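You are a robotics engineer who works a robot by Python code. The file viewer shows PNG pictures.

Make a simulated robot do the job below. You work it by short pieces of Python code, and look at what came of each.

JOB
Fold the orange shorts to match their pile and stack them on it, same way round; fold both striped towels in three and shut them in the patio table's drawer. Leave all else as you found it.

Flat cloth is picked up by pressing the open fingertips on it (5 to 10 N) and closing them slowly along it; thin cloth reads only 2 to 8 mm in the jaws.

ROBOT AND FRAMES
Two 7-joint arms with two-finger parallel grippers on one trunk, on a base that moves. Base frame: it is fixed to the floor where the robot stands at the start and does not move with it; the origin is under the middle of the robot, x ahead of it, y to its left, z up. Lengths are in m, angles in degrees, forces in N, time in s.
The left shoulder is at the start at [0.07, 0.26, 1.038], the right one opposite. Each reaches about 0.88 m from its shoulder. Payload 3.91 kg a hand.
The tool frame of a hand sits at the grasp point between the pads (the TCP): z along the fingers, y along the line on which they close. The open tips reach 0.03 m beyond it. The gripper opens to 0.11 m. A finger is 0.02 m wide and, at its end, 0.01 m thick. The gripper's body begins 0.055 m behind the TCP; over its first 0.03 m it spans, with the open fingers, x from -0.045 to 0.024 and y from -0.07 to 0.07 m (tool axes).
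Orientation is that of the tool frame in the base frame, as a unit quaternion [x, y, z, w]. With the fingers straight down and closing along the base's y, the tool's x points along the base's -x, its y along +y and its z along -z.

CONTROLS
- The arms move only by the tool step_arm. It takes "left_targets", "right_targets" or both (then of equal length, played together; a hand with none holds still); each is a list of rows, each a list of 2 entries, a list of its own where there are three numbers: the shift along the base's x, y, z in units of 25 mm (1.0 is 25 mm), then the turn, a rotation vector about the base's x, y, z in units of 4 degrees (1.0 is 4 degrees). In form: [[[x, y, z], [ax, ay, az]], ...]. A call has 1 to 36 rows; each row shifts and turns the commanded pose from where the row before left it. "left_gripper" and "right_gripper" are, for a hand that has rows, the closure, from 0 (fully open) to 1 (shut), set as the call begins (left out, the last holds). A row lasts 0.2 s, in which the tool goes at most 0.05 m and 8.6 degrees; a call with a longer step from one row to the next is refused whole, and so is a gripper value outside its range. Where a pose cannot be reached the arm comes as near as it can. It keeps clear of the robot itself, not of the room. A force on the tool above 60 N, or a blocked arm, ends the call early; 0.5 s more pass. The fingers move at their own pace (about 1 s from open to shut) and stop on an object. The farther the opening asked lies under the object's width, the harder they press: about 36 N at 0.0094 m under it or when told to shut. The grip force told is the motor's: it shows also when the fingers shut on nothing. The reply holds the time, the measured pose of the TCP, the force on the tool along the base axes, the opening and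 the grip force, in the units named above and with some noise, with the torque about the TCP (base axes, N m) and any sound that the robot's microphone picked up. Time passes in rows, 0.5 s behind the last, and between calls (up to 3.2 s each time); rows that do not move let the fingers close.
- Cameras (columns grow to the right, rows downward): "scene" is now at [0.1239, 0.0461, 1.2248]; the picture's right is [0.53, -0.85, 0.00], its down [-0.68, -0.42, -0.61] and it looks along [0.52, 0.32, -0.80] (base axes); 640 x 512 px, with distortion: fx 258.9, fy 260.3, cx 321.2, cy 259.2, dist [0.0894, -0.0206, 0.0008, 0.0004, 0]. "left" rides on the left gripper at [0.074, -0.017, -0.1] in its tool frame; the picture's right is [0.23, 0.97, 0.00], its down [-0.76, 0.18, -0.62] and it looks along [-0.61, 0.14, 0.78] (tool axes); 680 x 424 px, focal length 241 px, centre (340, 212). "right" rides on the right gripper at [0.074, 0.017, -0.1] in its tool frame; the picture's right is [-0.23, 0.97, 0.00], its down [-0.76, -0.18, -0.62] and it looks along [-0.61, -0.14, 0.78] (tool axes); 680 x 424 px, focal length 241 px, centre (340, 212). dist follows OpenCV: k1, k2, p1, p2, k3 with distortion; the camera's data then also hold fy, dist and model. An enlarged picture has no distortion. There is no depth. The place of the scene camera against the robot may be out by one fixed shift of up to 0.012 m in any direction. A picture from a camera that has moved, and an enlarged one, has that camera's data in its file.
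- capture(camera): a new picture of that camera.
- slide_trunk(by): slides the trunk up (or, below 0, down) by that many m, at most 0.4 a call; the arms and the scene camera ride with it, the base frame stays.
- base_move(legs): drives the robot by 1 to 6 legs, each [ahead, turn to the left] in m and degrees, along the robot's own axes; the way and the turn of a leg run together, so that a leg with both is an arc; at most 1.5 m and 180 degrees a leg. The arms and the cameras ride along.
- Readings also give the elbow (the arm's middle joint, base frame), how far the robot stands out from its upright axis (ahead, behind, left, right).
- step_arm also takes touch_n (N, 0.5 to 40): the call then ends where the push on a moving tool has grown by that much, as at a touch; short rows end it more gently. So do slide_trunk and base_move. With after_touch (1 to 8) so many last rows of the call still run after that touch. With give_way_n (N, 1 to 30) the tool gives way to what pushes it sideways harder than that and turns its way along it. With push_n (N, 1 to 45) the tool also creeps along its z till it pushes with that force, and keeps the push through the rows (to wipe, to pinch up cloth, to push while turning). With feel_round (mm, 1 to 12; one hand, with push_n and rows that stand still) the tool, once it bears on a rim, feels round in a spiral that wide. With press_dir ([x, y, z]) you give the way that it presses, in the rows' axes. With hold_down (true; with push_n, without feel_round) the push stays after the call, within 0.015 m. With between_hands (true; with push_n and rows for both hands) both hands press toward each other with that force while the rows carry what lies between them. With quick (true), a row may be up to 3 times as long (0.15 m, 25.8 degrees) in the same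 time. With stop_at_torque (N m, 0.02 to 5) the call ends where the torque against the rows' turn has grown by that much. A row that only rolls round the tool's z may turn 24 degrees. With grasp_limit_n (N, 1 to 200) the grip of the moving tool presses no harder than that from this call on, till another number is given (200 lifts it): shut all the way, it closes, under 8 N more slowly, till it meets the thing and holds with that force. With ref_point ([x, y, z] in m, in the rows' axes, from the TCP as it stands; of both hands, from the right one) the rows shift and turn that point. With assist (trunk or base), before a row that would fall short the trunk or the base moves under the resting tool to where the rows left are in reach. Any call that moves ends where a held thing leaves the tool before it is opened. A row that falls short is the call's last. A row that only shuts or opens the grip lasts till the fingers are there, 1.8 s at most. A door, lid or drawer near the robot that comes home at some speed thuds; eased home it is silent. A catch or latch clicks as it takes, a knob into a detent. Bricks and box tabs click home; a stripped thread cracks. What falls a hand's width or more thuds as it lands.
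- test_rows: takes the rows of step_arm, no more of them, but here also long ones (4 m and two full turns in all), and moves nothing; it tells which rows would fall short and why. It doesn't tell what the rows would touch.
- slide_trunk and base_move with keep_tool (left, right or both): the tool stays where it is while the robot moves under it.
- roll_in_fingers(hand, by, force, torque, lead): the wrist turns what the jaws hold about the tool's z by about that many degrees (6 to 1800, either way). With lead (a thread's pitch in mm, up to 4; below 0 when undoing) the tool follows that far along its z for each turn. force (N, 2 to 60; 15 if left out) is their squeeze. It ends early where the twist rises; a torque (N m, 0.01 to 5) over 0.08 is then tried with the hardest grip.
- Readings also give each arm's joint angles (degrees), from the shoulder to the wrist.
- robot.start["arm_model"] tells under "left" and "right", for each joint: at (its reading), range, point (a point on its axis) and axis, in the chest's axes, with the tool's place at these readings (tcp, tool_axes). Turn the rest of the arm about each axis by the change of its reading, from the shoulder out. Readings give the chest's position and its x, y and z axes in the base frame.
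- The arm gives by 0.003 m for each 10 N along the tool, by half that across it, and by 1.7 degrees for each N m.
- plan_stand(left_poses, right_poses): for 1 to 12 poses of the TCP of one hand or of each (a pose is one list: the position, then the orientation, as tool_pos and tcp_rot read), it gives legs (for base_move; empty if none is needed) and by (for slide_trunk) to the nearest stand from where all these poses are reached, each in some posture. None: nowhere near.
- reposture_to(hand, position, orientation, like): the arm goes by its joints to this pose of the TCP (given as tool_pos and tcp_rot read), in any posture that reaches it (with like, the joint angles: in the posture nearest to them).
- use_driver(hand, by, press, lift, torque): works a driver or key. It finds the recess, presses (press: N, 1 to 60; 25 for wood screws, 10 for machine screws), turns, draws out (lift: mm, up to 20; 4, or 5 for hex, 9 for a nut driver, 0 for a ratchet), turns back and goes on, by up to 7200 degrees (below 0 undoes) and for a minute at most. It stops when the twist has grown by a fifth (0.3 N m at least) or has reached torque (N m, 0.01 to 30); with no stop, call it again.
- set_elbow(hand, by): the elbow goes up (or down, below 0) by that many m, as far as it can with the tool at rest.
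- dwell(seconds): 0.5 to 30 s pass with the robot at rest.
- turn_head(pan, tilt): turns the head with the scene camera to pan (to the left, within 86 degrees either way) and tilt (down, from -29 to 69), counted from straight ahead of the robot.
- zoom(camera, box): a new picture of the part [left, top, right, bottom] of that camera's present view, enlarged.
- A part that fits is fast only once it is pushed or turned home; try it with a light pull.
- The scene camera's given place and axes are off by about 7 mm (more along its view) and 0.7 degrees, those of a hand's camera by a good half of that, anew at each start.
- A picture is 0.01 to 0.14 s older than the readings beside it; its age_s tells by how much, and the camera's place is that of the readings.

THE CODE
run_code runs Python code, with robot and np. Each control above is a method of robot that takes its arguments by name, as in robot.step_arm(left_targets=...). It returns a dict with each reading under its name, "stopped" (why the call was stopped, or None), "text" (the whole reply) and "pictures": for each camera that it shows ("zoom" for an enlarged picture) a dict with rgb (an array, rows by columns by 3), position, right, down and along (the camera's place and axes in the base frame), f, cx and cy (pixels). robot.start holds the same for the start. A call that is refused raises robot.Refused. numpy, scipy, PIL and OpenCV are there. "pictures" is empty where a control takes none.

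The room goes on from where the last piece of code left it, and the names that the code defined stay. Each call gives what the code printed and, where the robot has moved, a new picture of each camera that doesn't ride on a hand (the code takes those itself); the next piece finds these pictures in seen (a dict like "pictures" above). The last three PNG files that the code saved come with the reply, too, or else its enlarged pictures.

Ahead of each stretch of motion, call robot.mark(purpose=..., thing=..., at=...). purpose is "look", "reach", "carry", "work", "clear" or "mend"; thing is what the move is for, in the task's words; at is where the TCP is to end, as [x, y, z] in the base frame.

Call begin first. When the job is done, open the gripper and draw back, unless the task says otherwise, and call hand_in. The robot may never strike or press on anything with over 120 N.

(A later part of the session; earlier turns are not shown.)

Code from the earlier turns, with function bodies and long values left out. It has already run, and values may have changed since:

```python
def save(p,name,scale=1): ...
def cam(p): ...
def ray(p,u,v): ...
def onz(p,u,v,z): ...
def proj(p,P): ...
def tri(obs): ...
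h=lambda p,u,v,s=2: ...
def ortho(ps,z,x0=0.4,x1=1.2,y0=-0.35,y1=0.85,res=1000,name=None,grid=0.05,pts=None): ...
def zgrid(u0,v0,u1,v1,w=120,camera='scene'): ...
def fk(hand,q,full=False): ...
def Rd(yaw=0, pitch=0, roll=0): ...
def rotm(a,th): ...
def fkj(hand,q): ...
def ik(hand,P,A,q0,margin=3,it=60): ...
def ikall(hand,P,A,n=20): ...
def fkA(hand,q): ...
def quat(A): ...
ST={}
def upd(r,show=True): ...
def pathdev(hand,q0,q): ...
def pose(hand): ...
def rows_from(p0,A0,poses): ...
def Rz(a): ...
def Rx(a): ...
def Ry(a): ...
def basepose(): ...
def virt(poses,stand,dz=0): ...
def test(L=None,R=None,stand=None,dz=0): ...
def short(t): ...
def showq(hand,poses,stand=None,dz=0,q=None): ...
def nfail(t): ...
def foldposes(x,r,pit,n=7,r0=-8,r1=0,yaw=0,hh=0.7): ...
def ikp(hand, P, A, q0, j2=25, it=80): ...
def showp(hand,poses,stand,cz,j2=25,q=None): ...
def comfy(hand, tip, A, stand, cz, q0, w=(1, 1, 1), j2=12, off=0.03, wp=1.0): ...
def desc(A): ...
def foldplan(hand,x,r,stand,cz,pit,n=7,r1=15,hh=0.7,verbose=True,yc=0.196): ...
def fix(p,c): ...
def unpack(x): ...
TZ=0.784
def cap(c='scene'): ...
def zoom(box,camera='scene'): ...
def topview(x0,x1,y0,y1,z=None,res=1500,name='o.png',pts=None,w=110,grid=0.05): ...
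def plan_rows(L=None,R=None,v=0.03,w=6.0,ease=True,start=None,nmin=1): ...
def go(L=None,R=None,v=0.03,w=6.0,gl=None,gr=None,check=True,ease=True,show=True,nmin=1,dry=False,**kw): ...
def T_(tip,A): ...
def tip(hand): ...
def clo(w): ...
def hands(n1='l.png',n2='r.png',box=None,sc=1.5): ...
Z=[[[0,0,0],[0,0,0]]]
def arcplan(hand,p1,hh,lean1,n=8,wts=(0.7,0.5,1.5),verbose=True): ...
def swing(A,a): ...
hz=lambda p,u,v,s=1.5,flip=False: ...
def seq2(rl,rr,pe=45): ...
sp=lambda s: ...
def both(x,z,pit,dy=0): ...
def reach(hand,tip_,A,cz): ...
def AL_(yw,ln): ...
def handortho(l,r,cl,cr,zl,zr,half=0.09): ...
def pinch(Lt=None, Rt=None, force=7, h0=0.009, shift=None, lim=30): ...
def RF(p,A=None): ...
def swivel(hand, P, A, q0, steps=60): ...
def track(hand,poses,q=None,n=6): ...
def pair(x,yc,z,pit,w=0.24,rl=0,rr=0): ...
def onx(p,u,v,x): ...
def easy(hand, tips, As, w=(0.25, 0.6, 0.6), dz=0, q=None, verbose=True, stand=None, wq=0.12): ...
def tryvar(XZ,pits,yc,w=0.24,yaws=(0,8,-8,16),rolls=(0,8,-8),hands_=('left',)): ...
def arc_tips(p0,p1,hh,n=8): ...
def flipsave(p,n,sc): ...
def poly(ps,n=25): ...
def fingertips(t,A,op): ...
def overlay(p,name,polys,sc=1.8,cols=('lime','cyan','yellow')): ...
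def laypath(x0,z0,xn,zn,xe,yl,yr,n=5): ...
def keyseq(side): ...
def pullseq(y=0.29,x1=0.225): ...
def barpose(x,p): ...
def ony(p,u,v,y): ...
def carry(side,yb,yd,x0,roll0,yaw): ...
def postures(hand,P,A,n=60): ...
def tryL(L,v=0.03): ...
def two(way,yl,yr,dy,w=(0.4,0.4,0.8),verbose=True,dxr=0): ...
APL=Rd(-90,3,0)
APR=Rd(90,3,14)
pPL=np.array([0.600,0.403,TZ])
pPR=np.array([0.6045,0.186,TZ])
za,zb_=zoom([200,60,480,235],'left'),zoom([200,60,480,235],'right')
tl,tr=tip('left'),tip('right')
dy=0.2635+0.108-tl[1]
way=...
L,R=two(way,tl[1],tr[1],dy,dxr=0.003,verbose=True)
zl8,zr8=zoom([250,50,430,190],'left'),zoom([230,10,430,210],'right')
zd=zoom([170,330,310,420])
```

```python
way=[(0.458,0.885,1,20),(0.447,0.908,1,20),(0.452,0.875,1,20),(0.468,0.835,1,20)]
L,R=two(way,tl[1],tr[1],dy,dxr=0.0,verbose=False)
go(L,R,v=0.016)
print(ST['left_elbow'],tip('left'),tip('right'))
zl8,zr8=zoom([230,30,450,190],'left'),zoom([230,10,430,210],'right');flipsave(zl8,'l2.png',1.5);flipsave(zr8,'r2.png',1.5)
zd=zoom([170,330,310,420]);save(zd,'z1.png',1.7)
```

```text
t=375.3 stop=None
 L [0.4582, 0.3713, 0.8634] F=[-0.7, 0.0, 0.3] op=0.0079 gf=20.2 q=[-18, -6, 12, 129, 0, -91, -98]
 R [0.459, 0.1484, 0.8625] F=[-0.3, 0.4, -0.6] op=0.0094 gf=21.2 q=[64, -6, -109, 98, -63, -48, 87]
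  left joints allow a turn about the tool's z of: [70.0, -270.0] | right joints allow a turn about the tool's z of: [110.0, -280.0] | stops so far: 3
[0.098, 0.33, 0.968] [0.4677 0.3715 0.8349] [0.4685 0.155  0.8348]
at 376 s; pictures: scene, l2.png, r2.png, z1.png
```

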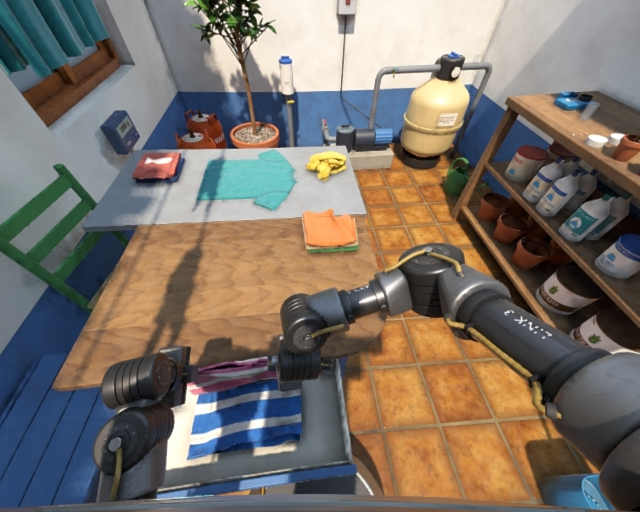

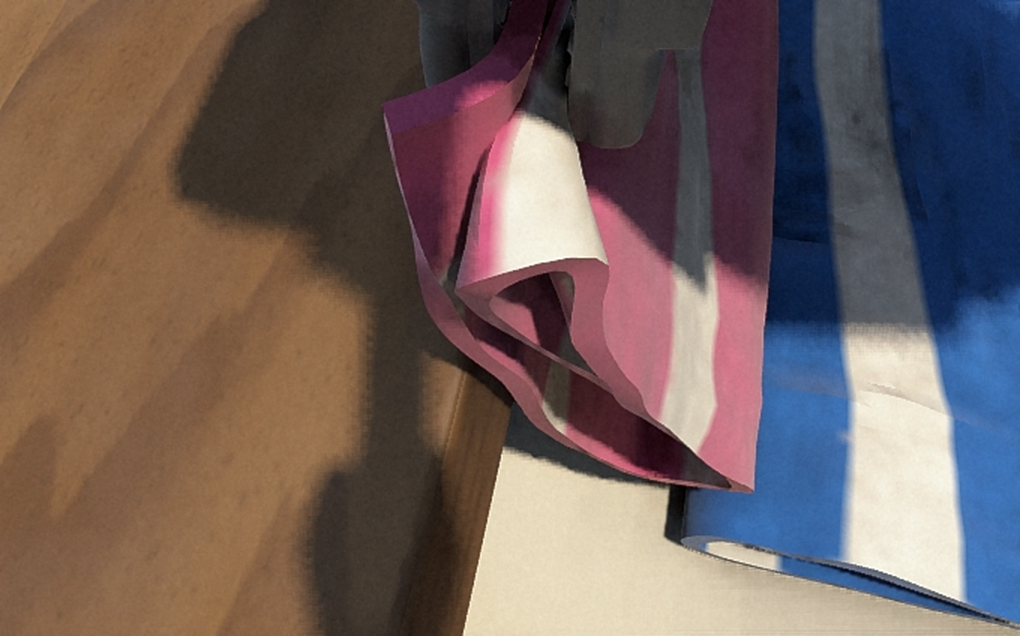

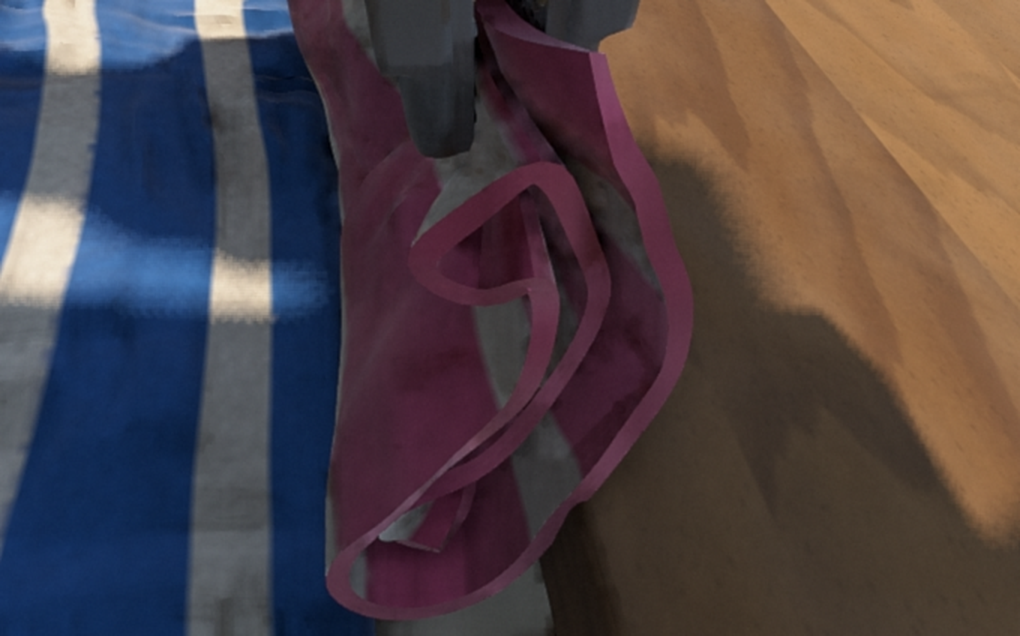

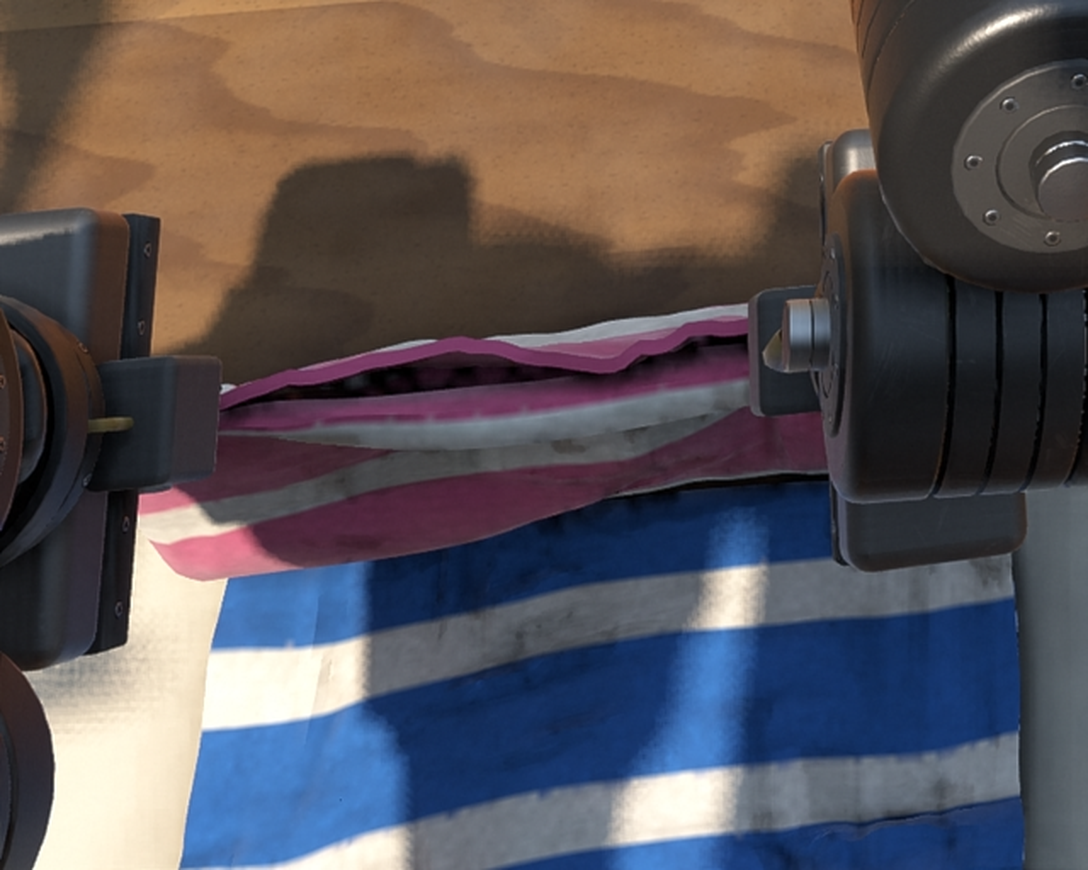

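```python
way=[(0.466,0.815,1,20),(0.45,0.79,1,19),(0.42,0.762,1,16),(0.39,0.738,1,13)]
L,R=two(way,tl[1],tr[1],dy,dxr=0.002,verbose=False)
go(L,R,v=0.015)
zl8,zr8=zoom([190,30,490,217],'left'),zoom([190,30,490,217],'right');flipsave(zl8,'l2.png',1.5);flipsave(zr8,'r2.png',1.5)
zd=zoom([150,360,330,500]);save(zd,'z1.png',1.7)
```

```text
t=378.5 stop=None
 L [0.3827, 0.3707, 0.7672] F=[-0.9, -0.2, 0.1] op=0.0079 gf=19.9 q=[-29, 0, 5, 118, 0, -76, -88]
 R [0.3842, 0.1528, 0.7667] F=[-0.4, 0.4, -0.4] op=0.0092 gf=20.2 q=[51, -12, -116, 85, -61, -50, 86]
  left joints allow a turn about the tool's z of: [210.0, -40.0] | right joints allow a turn about the tool's z of: [250.0, -60.0] | stops so far: 3
at 379 s; pictures: scene, l2.png, r2.png, z1.png
```

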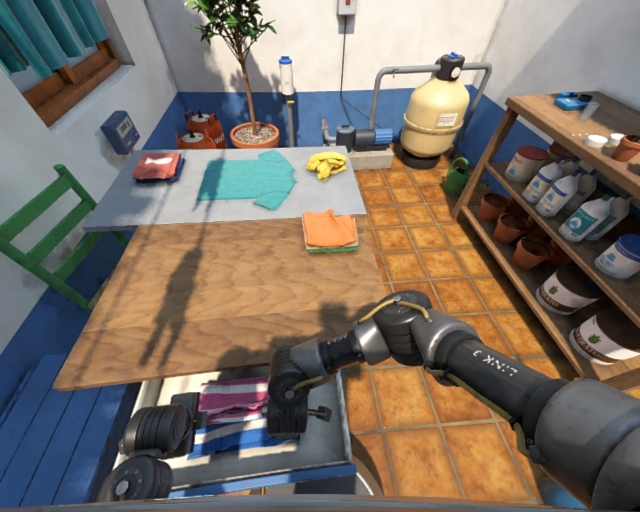

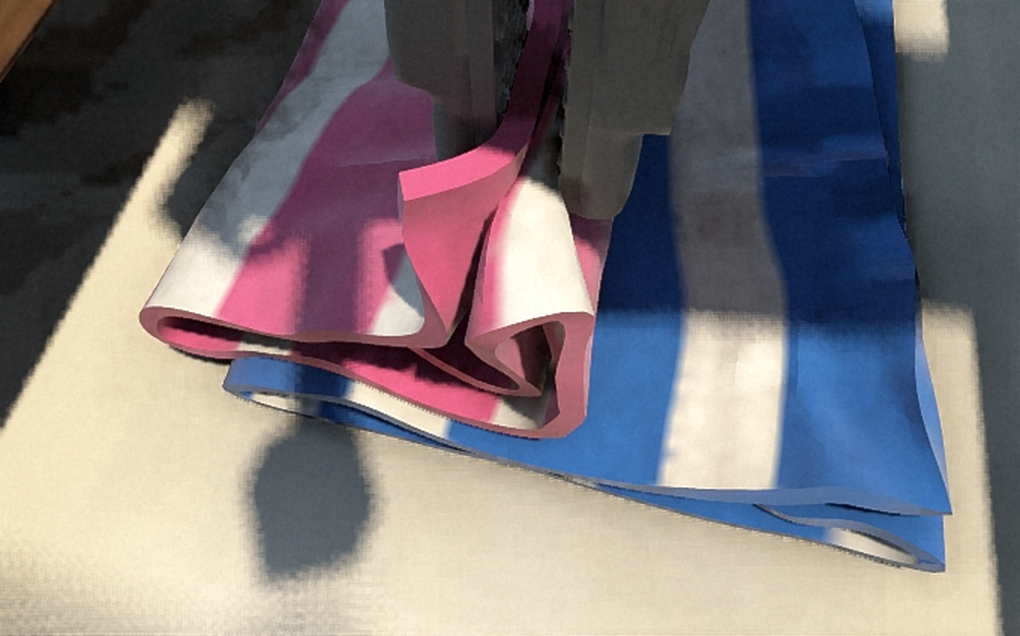

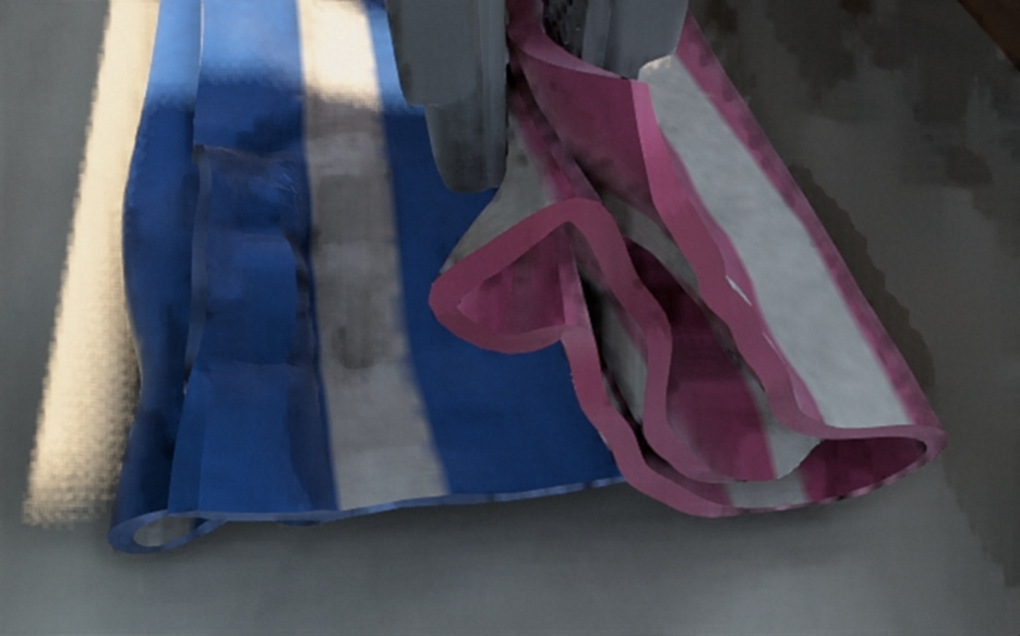

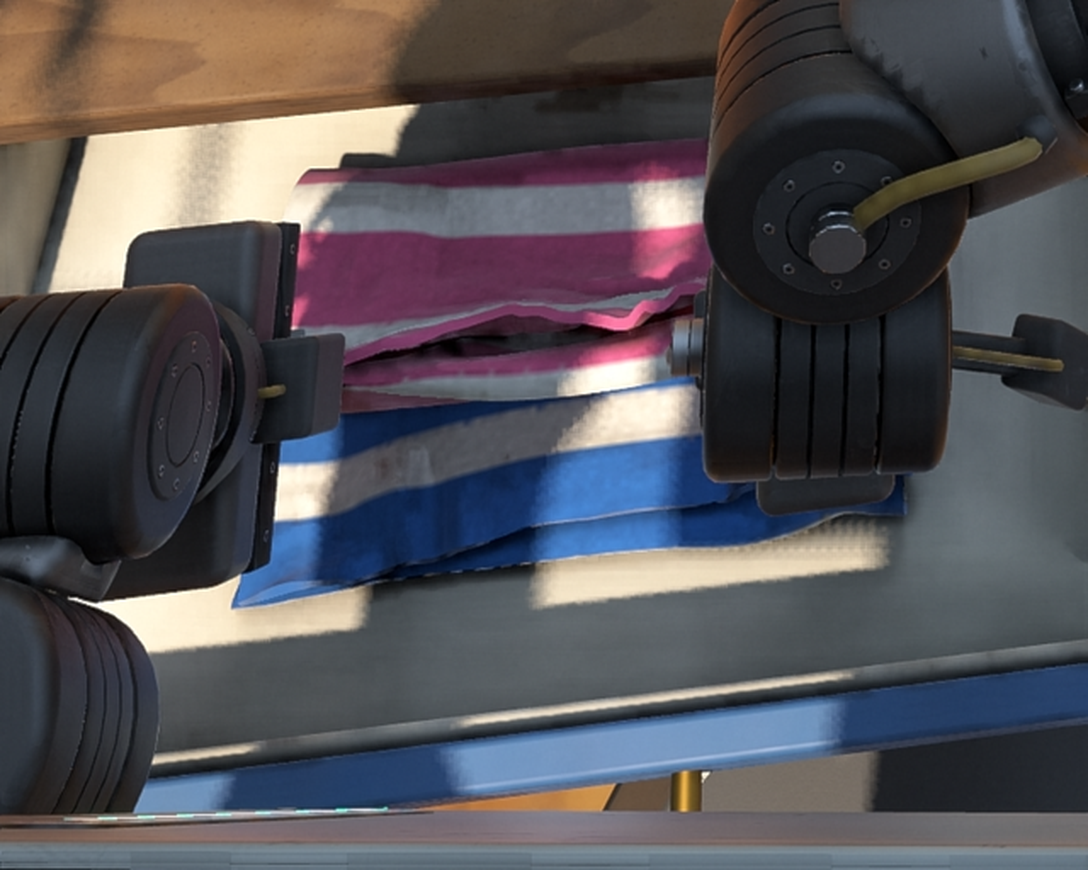

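```python
L=easy('left',[[0.368,0.3715,0.72],[0.350,0.3715,0.708]],[Rd(-90,10),Rd(-90,7)],verbose=False)
R=easy('right',[[0.375,0.155,0.72],[0.360,0.155,0.708]],[Rd(90,10,4),Rd(90,7,4)],verbose=False)
go(L,R,v=0.012,show=False)
robot.mark(purpose='clear',thing='pink striped towel',at=[0.35,0.372,0.78])
tl2,tr2=tip('left'),tip('right');print(tl2,tr2)
go([T_(tl2+[0,0,0.003],Rd(-90,4,0))],[T_(tr2+[0,0,0.003],Rd(90,4,4))],gl=clo(0.06),gr=clo(0.06),nmin=4)
zl8,zr8=zoom([190,50,490,237],'left'),zoom([190,50,490,237],'right');flipsave(zl8,'l2.png',1.5);flipsave(zr8,'r2.png',1.5)
zd=zoom([150,360,330,500]);save(zd,'z1.png',1.7)
```

```text
[0.3506 0.3714 0.7086] [0.3604 0.1546 0.7079]
t=381.6 stop=None
 L [0.3486, 0.3715, 0.7413] F=[-0.4, 0.0, 0.0] op=0.0598 gf=0.0 q=[-29, -7, 14, 114, -8, -80, -91]
 R [0.3585, 0.153, 0.741] F=[-0.3, 0.1, -0.2] op=0.0605 gf=0.1 q=[49, -12, -116, 78, -61, -40, 83]
  left joints allow a turn about the tool's z of: [200.0, -40.0] | right joints allow a turn about the tool's z of: [230.0, -70.0] | stops so far: 3
at 382 s; pictures: scene, l2.png, r2.png, z1.png
```

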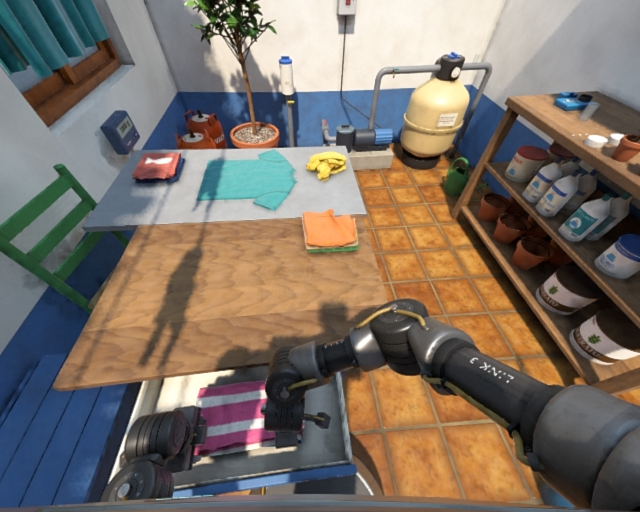

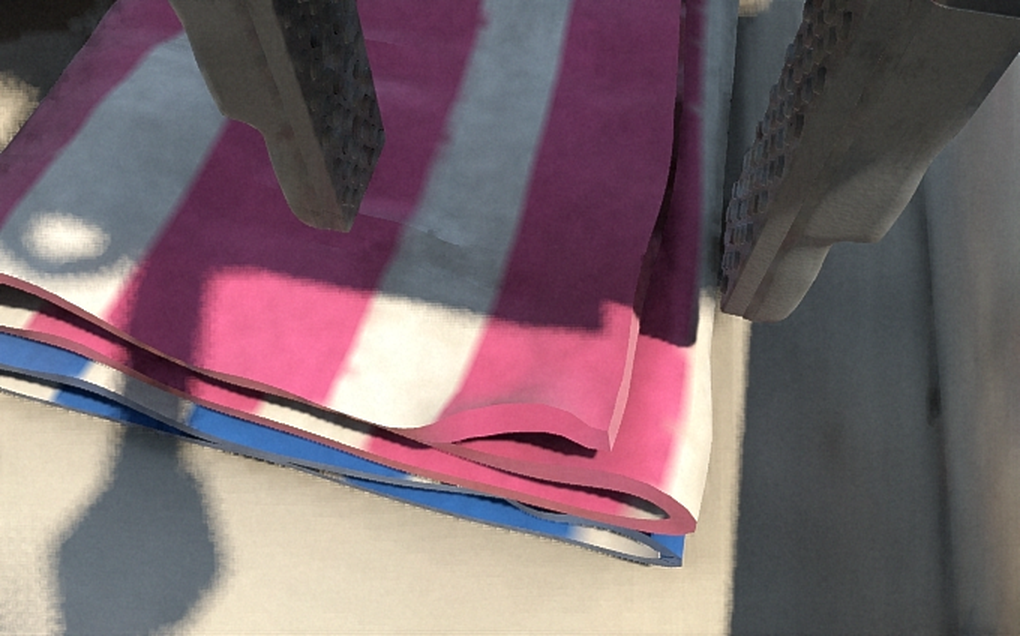

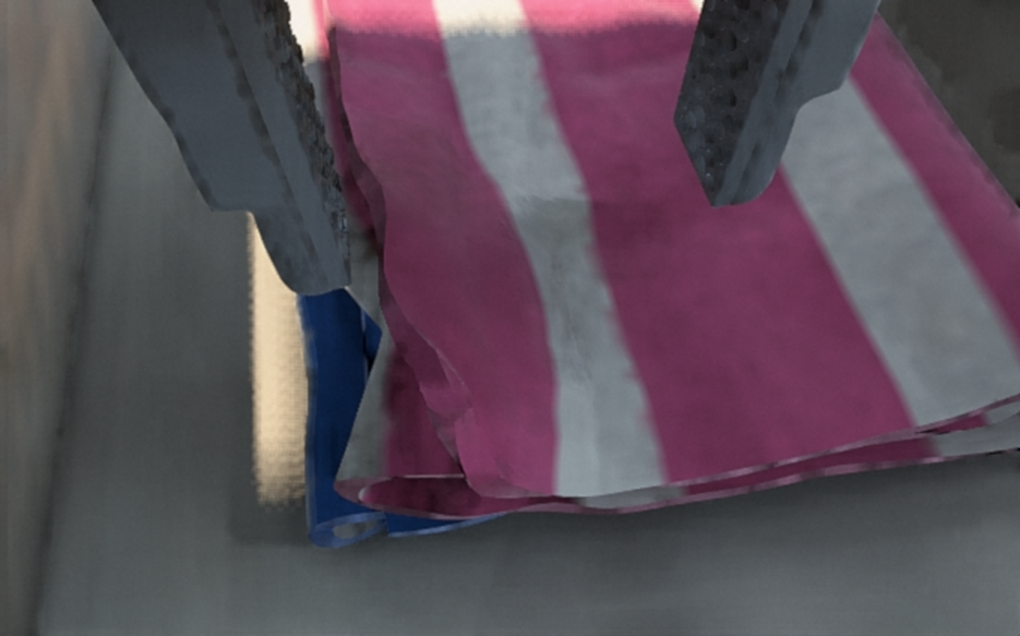

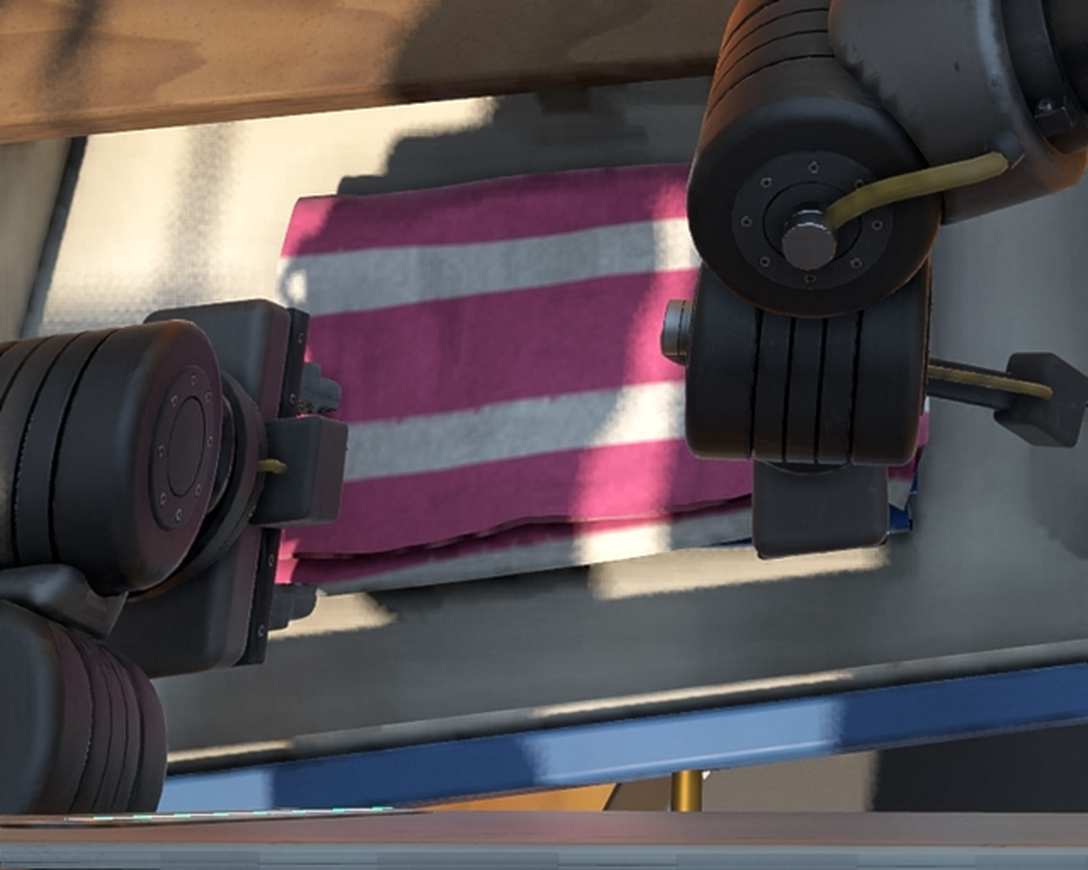

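```python
tl2,tr2=tip('left'),tip('right');yP=0.375
def pushpose(xp,p,z=0.70,roll=0): return T_([xp-0.012*np.cos(np.radians(p))-0.001,yP,z],Rd(-90,p,roll))
best=None
for roll in(0,-6,6):
    L1=[T_(tl2+[0,0,0.04],Rd(-90,3,0)),T_([0.33,0.378,0.785],Rd(-90,2,roll/2)),T_([0.27,0.38,0.79],Rd(-90,2,roll)),T_([0.215,0.38,0.78],Rd(-90,6,roll)),T_([0.21,yP,0.735],Rd(-90,14,roll)),T_([0.218,yP,0.70],Rd(-90,22,roll/2))]
    L2=[pushpose(0.243,24),pushpose(0.30,34),pushpose(0.37,48),pushpose(0.44,60),pushpose(0.50,64),pushpose(0.53,64)]
    print(roll,end=' ');ok=tryL(L1+L2)
    if ok and best is None: best=(L1,L2)
R1=[T_(tr2+[0,0,0.04],Rd(90,3,4)),T_([0.362,0.145,0.80],Rd(90,3,5)),T_([0.37,0.10,0.85],Rd(90,4,6)),T_([0.38,0.03,0.88],Rd(90,5,4)),T_([0.385,-0.05,0.895],Rd(90,5,2)),T_([0.39,-0.12,0.90],Rd(90,5,0))]
if best: go(best[0],R1,dry=True)
```

```text
0 24 left : row 8, 9, 10 (row 8: the arm can't take that pose from this posture; short by 0.005 m and 0.0 degrees; another posture of the arm reaches the last pose)
     [[-28, -9, 15, 121, -9, -89, -93], [-30, -13, 19, 129, -7, -95, -99], [-38, -20, 23, 133, -2, -89, -111], [-40, -23, 12, 134, 64, -80, -172], [-55, -11, 16, 122, -15, -52, -88], [-54, -12, 16, 113, -13, -35, -92], [-53, -12, 16, 112, -13, -34, -92], [-49, -11, 16, 108, -12, -25, -92], [-42, -10, 17, 100, -12, -10, -93], [-33, -8, 17, 90, -11, 3, -94], [-25, -7, 17, 85, -11, 5, -95], [-22, -6, 16, 83, -10, 3, -95]]
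-6 24 every row is in reach
     [[-28, -9, 15, 121, -9, -89, -93], [-26, -20, 27, 129, -4, -96, -112], [-33, -23, 24, 132, 26, -95, -142], [-38, -23, 18, 133, 61, -90, -172], [-35, -23, 17, 127, 63, -85, -172], [-33, -23, 15, 122, 64, -79, -172], [-51, -18, 24, 112, -20, -34, -95], [-46, -17, 24, 108, -20, -26, -96], [-40, -15, 25, 100, -20, -11, -97], [-31, -12, 25, 90, -19, 2, -99], [-24, -11, 24, 84, -18, 4, -100], [-20, -10, 24, 83, -17, 2, -100]]
6 24 left : row 9, 22, 23, 24 (row 9: the arm can't take that pose from this posture; short by 0.015 m and 2.0 degrees; another posture of the arm reaches the last pose)
     [[-28, -9, 15, 121, -9, -89, -93], [-32, -5, 12, 129, -10, -94, -86], [-43, 4, 5, 133, -21, -89, -64], [-30, 36, -26, 133, -84, -85, 41], [18, 37, -107, 120, -84, -94, 103], [26, 24, -133, 108, -84, -99, 130], [29, 21, -140, 107, -84, -100, 138], [31, 22, -138, 103, -82, -106, 135], [33, 21, -138, 93, -79, -112, 135], [35, 16, -142, 81, -78, -113, 140], [38, 12, -147, 72, -84, -107, 151], [40, 11, -147, 71, -84, -105, 150]]
16 rows: every row is in reach
at 382 s; pictures: scene
```

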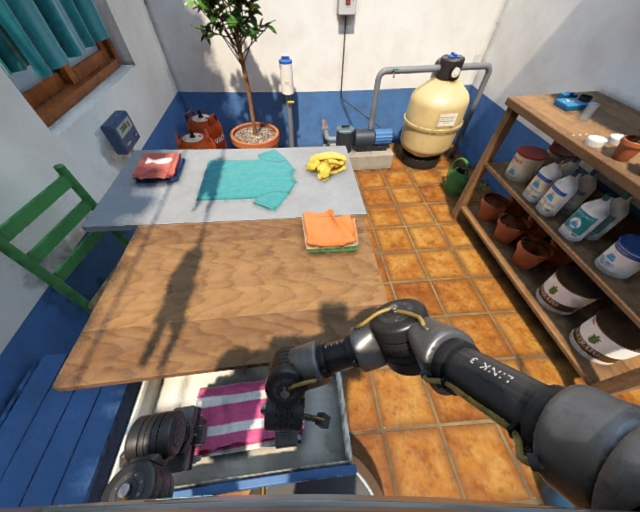

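```python
L1=[T_(tl2+[0,0,0.035],Rd(-90,4,0)),T_([0.35,0.372,0.775],Rd(-90,8,0)),T_([0.35,0.37,0.79],Rd(-90,13,0)),T_([0.348,0.365,0.795],Rd(-90,17,0))]
R1=[T_(tr2+[0,0,0.04],Rd(90,3,4)),T_([0.362,0.14,0.805],Rd(90,3,5)),T_([0.38,0.05,0.865],Rd(90,5,5)),T_([0.40,-0.07,0.89],Rd(90,5,2))]
robot.mark(purpose='clear',thing='pink striped towel',at=L1[-1][0].round(3).tolist())
go(L1,R1,v=0.03)
zd=zoom([150,355,340,500]);save(zd,'z1.png',1.7)
zl8=zoom([190,30,490,217],'left');flipsave(zl8,'l2.png',1.5)
topview(0.25,0.55,0.0,0.54,res=2000,z=0.70,grid=0.02);
```

```text
t=388.0 stop=None
 L [0.3393, 0.364, 0.8237] F=[-0.8, 0.4, 0.3] op=0.0598 gf=0.0 q=[-24, 46, -39, 132, 1, -74, -27]
 R [0.3967, -0.0713, 0.9197] F=[-0.5, 0.1, -0.3] op=0.0605 gf=0.2 q=[81, 15, -120, 130, -69, -33, 105]
  left joints allow a turn about the tool's z of: [150.0, -220.0] | right joints allow a turn about the tool's z of: [60.0, -270.0] | stops so far: 3
at 388 s; pictures: scene, z1.png, l2.png, o.png
```

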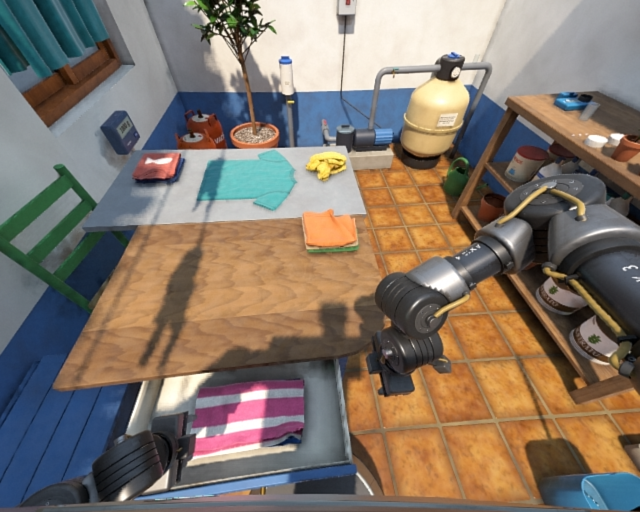

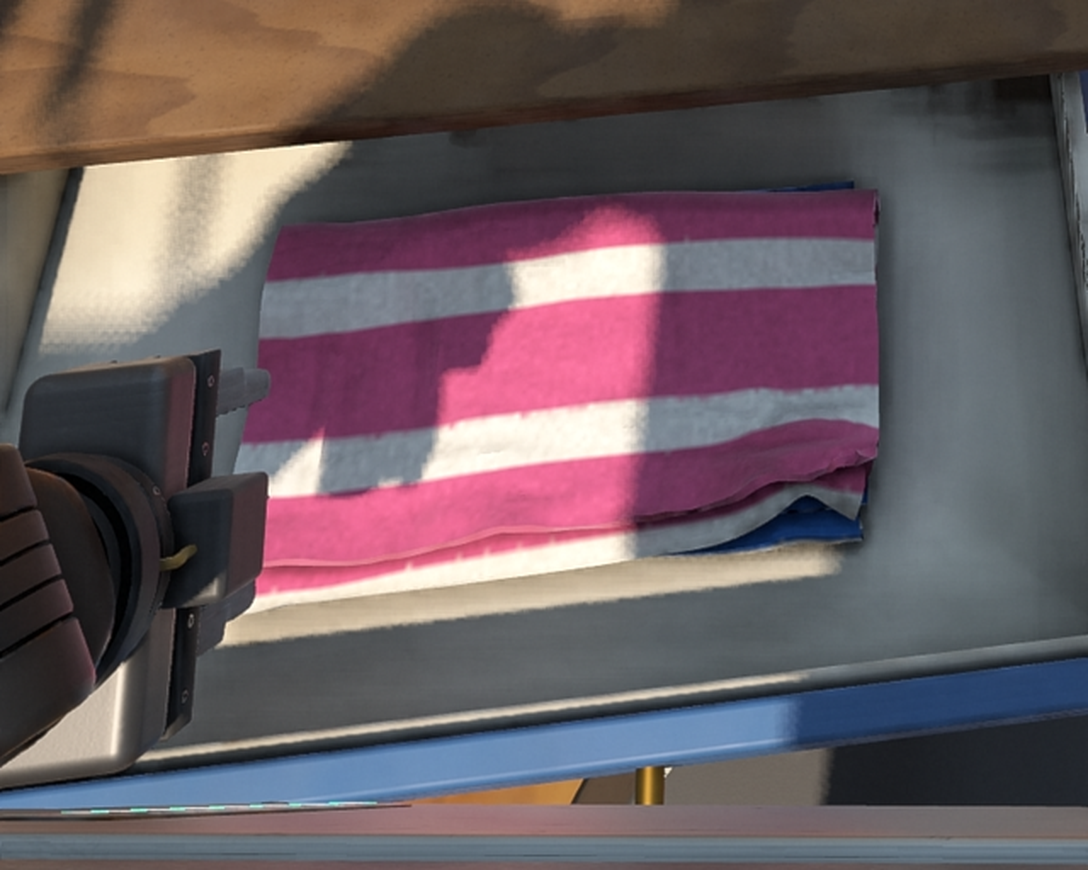

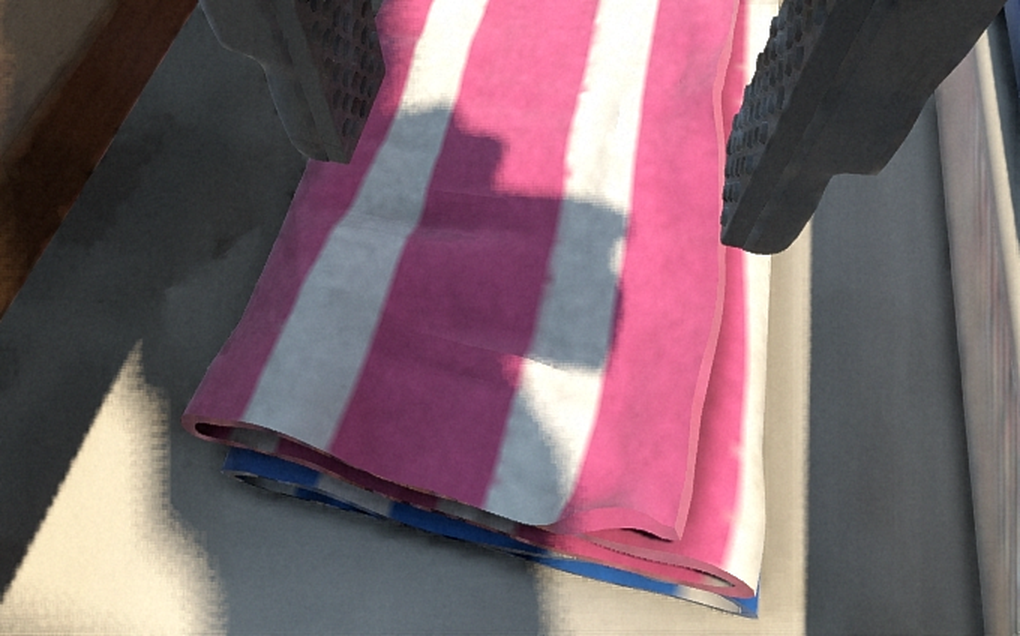

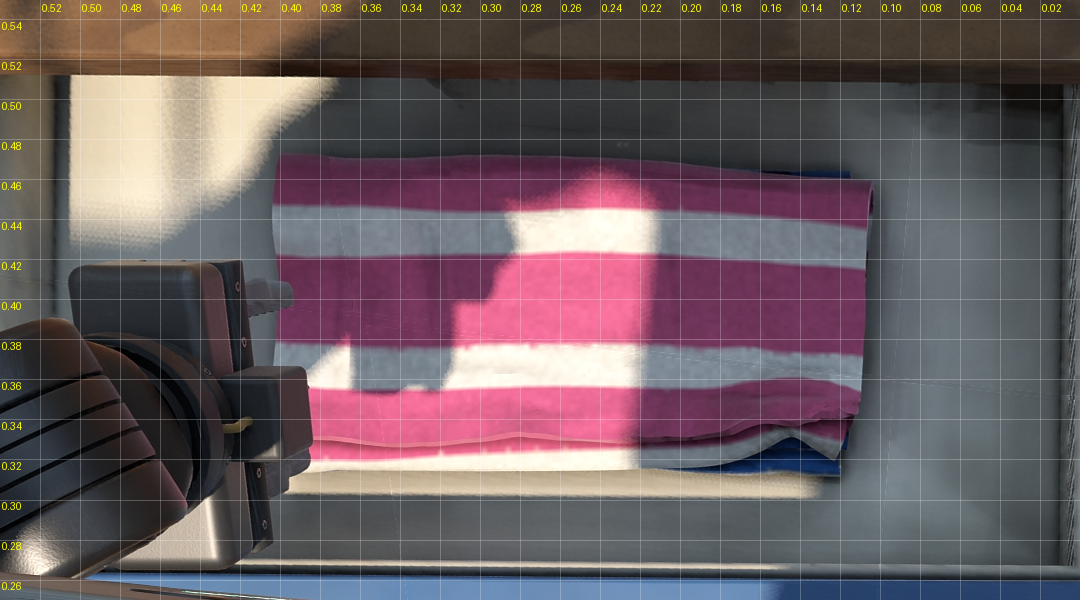

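```python
r=cap('right');zr8=zoom([330,120,530,260],'right');flipsave(zr8,'r2.png',1.5);flipsave(r,'r.png',1.5)
c,hd=basepose();back=0.125;st=(c[0]-back*np.cos(np.radians(hd)),c[1]-back*np.sin(np.radians(hd)),hd);print(st,ST['left_elbow'])
yP=0.365
t1=tip('left')+np.array([st[0]-c[0],st[1]-c[1],0]);print(t1)
L1=[T_([0.208,0.372,0.765],Rd(-90,22)),T_([0.21,yP,0.725],Rd(-90,27)),T_([0.22,yP,0.705],Rd(-90,30))]
L2=[pushpose(0.243,33),pushpose(0.30,42),pushpose(0.37,52),pushpose(0.44,61),pushpose(0.50,64),pushpose(0.53,64)]
tryL(virt(L1+L2,st))
```

```text
(np.float64(-0.03380358643033801), np.float64(0.11848790679418186), np.float64(-6.471169931677956)) [0.129, 0.624, 1.077]
[0.2237 0.3781 0.795 ]
16 every row is in reach
     [[-33, 34, -40, 125, 40, -61, -70], [-32, 32, -42, 116, 39, -49, -68], [-31, 31, -42, 110, 37, -43, -65], [-30, 30, -43, 107, 38, -40, -65], [-25, 28, -42, 101, 38, -31, -64], [-18, 25, -41, 92, 38, -22, -62], [-11, 22, -40, 80, 37, -11, -59], [-3, 20, -39, 71, 34, -8, -57], [1, 19, -39, 67, 32, -8, -56]]
at 388 s; pictures: scene, r2.png, r.png
```

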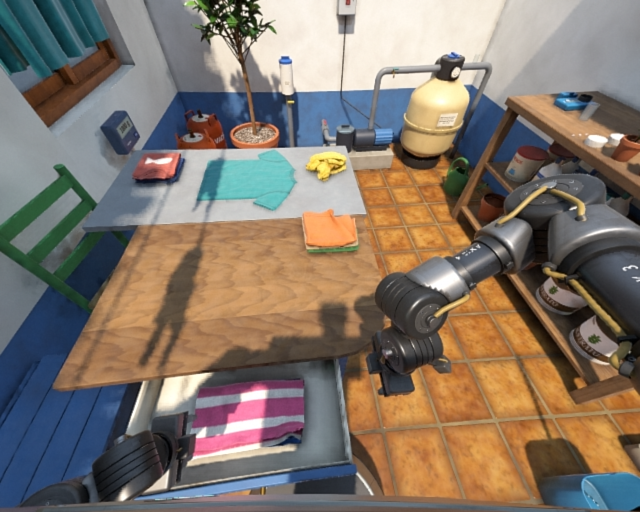

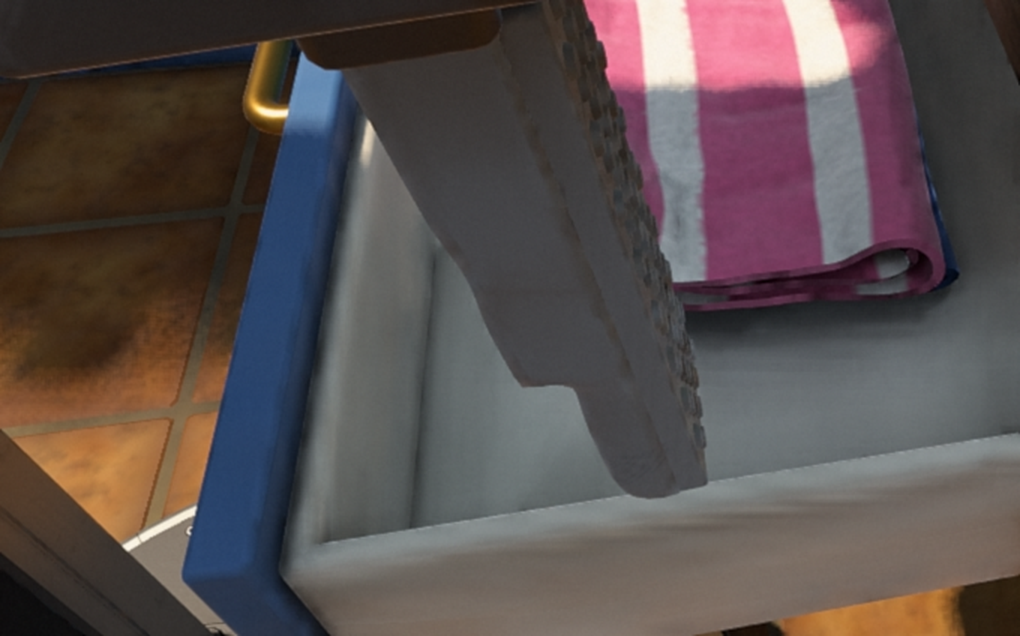

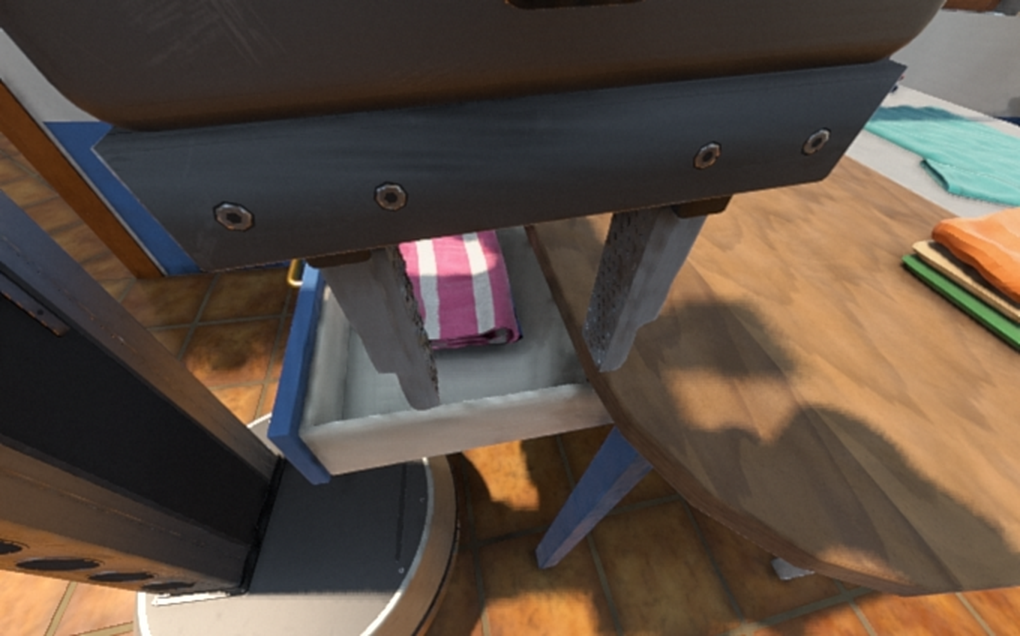

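```python
print('stack top',tri([hz(zr8,905,243,1.5,True),h(zd,873,215,1.7)]))
robot.mark(purpose='reach',thing="patio table's drawer",at=[0.205,0.365,0.73])
upd(robot.base_move(legs=[[-0.125,0]]));print(basepose(),tip('left'))
if ST['stopped'] is None and tip('left')[0]<0.235:
    go([T_([0.205,0.374,0.785],Rd(-90,19))]+L1,None,v=0.02,gl=1.0,grasp_limit_n=10)
    l=cap('left');flipsave(l,'l.png',1.5)
```

```text
stack top (array([0.4451, 0.106 , 0.7122]), [0.0012, 0.0012])
t=389.7 stop=None
 L [0.2129, 0.3784, 0.824] F=[-1.2, 0.7, 0.4] op=0.0598 gf=0.0 q=[-24, 46, -39, 131, 1, -74, -27]
 R [0.2702, -0.0569, 0.9206] F=[-0.4, -0.1, -0.2] op=0.0605 gf=0.0 q=[81, 15, -120, 131, -69, -33, 106]
  stops so far: 3
(array([-0.0368,  0.1186,  1.3374]), np.float64(-6.430672344669662)) [0.2216 0.3784 0.7953]
t=391.8 stop=None
 L [0.2064, 0.365, 0.7308] F=[-1.2, 0.9, 1.0] op=0.0297 gf=0.1 q=[-31, 30, -41, 110, 36, -44, -65]
 R [0.2717, -0.057, 0.92] F=[-0.4, 0.2, -0.2] op=0.0605 gf=0.1 q=[81, 15, -120, 130, -69, -33, 106]
  left joints allow a turn about the tool's z of: [120.0, -240.0] | stops so far: 3
at 392 s; pictures: scene, l.png
```

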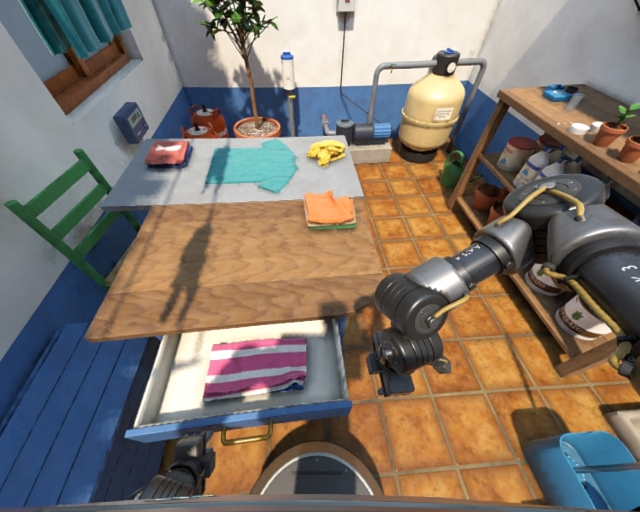

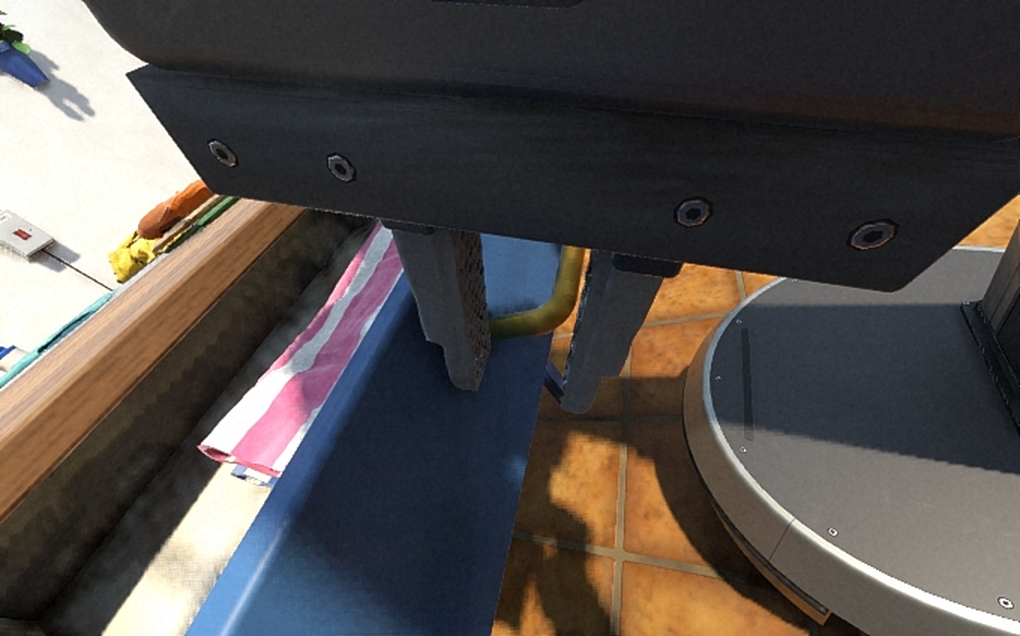

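```python
robot.mark(purpose='work',thing="patio table's drawer",at=[0.492,0.365,0.713])
L2=[pushpose(0.25,33,0.703),pushpose(0.30,42,0.702),pushpose(0.37,52,0.70),pushpose(0.44,61,0.698),pushpose(0.497,65,0.697)]
go(L2,None,v=0.015,gl=1.0,grasp_limit_n=30)
l=cap('left');flipsave(l,'l.png',1.5)
```

```text
t=396.8 stop=None
 L [0.4602, 0.3628, 0.7119] F=[-9.2, -1.6, 5.7] op=0.0 gf=0.8 q=[-4, 19, -38, 70, 34, -5, -58]
 R [0.2709, -0.0576, 0.9202] F=[-0.3, 0.1, -0.2] op=0.0605 gf=0.1 q=[81, 15, -120, 130, -69, -33, 106]
  left joints allow a turn about the tool's z of: [180.0, -210.0] | stops so far: 3
at 397 s; pictures: scene, l.png
```

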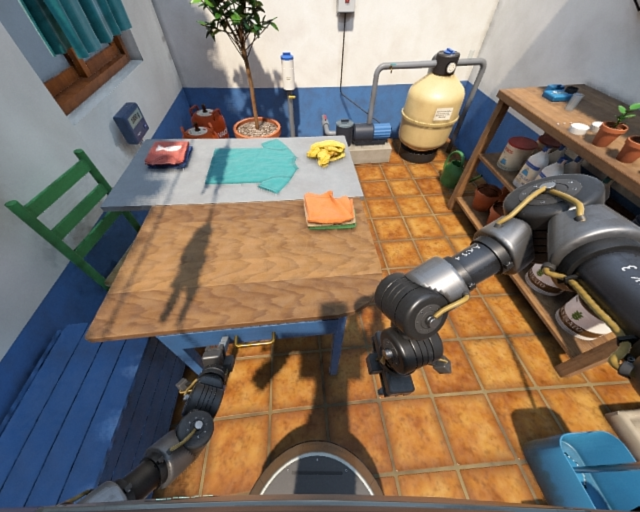

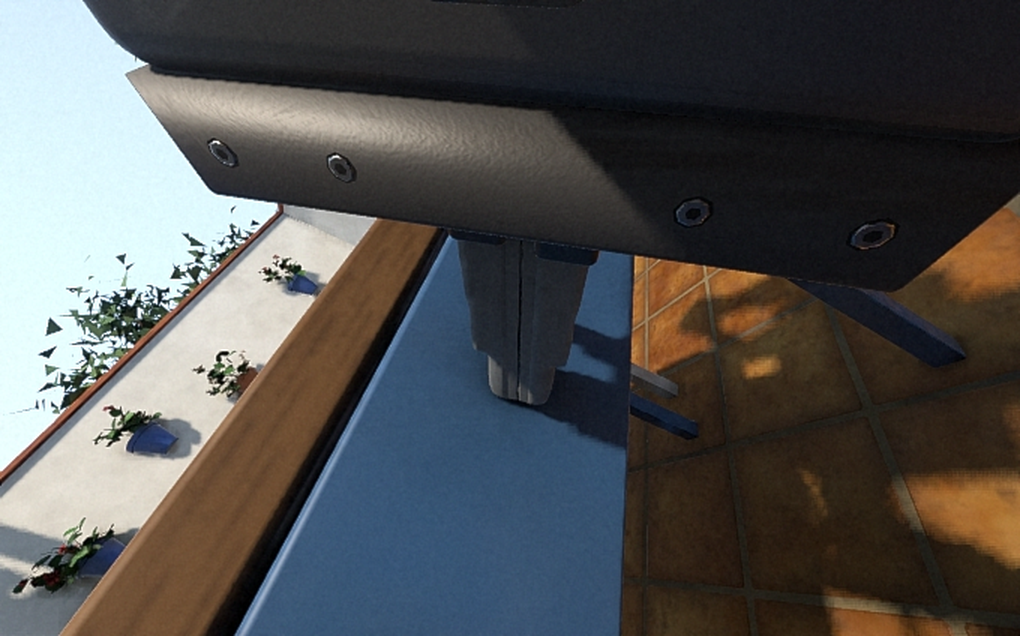

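```python
r_=go([pushpose(0.545,65,0.699)],None,v=0.004,touch_n=10,ease=False)
print(tip('left'));print(r_['text'])
l=cap('left');flipsave(l,'l.png',1.5)
```

```text
t=399.6 stop=stopped in row 11 (left hand): the force on the tool changed by as much as was asked; the commanded pose now lies on the row's line, as far along as the tool got
 L [0.4957, 0.3637, 0.7108] F=[-3.9, 1.5, 0.0] op=0.0 gf=0.0 q=[0, 18, -37, 66, 31, -5, -57]
 R [0.2718, -0.0569, 0.9202] F=[-0.4, 0.0, -0.4] op=0.0605 gf=0.2 q=[81, 15, -120, 131, -69, -33, 106]
  left joints allow a turn about the tool's z of: [180.0, -200.0] | heard: thud | stops so far: 3 | stopped in row 11 (left hand): the force on the tool changed by as much as was asked; the commanded pose now lies on the row's line, as far along as the tool got
[0.523  0.3634 0.6983]
clock: 399.6
left_tool_pos: [0.4957, 0.3637, 0.7108]
left_tcp_rot: [0.599, 0.592, 0.38, 0.383]
left_force: [-3.9, 1.5, 0.0]
left_ft_torque: [-0.06, 0.04, -0.12]
left_opening: 0.0
left_finger_force: 0.0
left_joint angles: [0.3, 17.7, -37.0, 65.5, 30.8, -4.8, -56.9]
left_elbow: [0.101, 0.463, 0.972]
right_tool_pos: [0.2718, -0.0569, 0.9202]
right_tcp_rot: [0.708, -0.704, 0.017, -0.046]
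right_force: [-0.4, 0.0, -0.4]
right_ft_torque: [0.01, -0.05, -0.01]
right_opening: 0.0605
right_finger_force: 0.2
right_joint angles: [80.9, 15.3, -120.3, 130.6, -68.8, -33.1, 105.5]
right_elbow: [0.36, -0.2619, 1.263]
left joints allow a turn about the tool's z of: [180.0, -200.0]
trunk travel left (down, up): [-0.848, 0.092]
robot x, y, heading: [-0.0368, 0.1186, -6.4]
stands out: [0.53, 0.28, 0.44, 0.41]
chest position: [-0.0349, 0.1184, 1.3378]
chest axes: [[0.9938, -0.1116, 0.0002], [0.1116, 0.9938, -0.0002], [-0.0001, 0.0003, 1.0]]
head pan, tilt: [0.0, 50.1]
heard: thud
stops so far: 3
stopped in row 11 (left hand): the force on the tool changed by as much as was asked; the commanded pose now lies on the row's line, as far along as the tool got
at 400 s; pictures: scene, l.png
```

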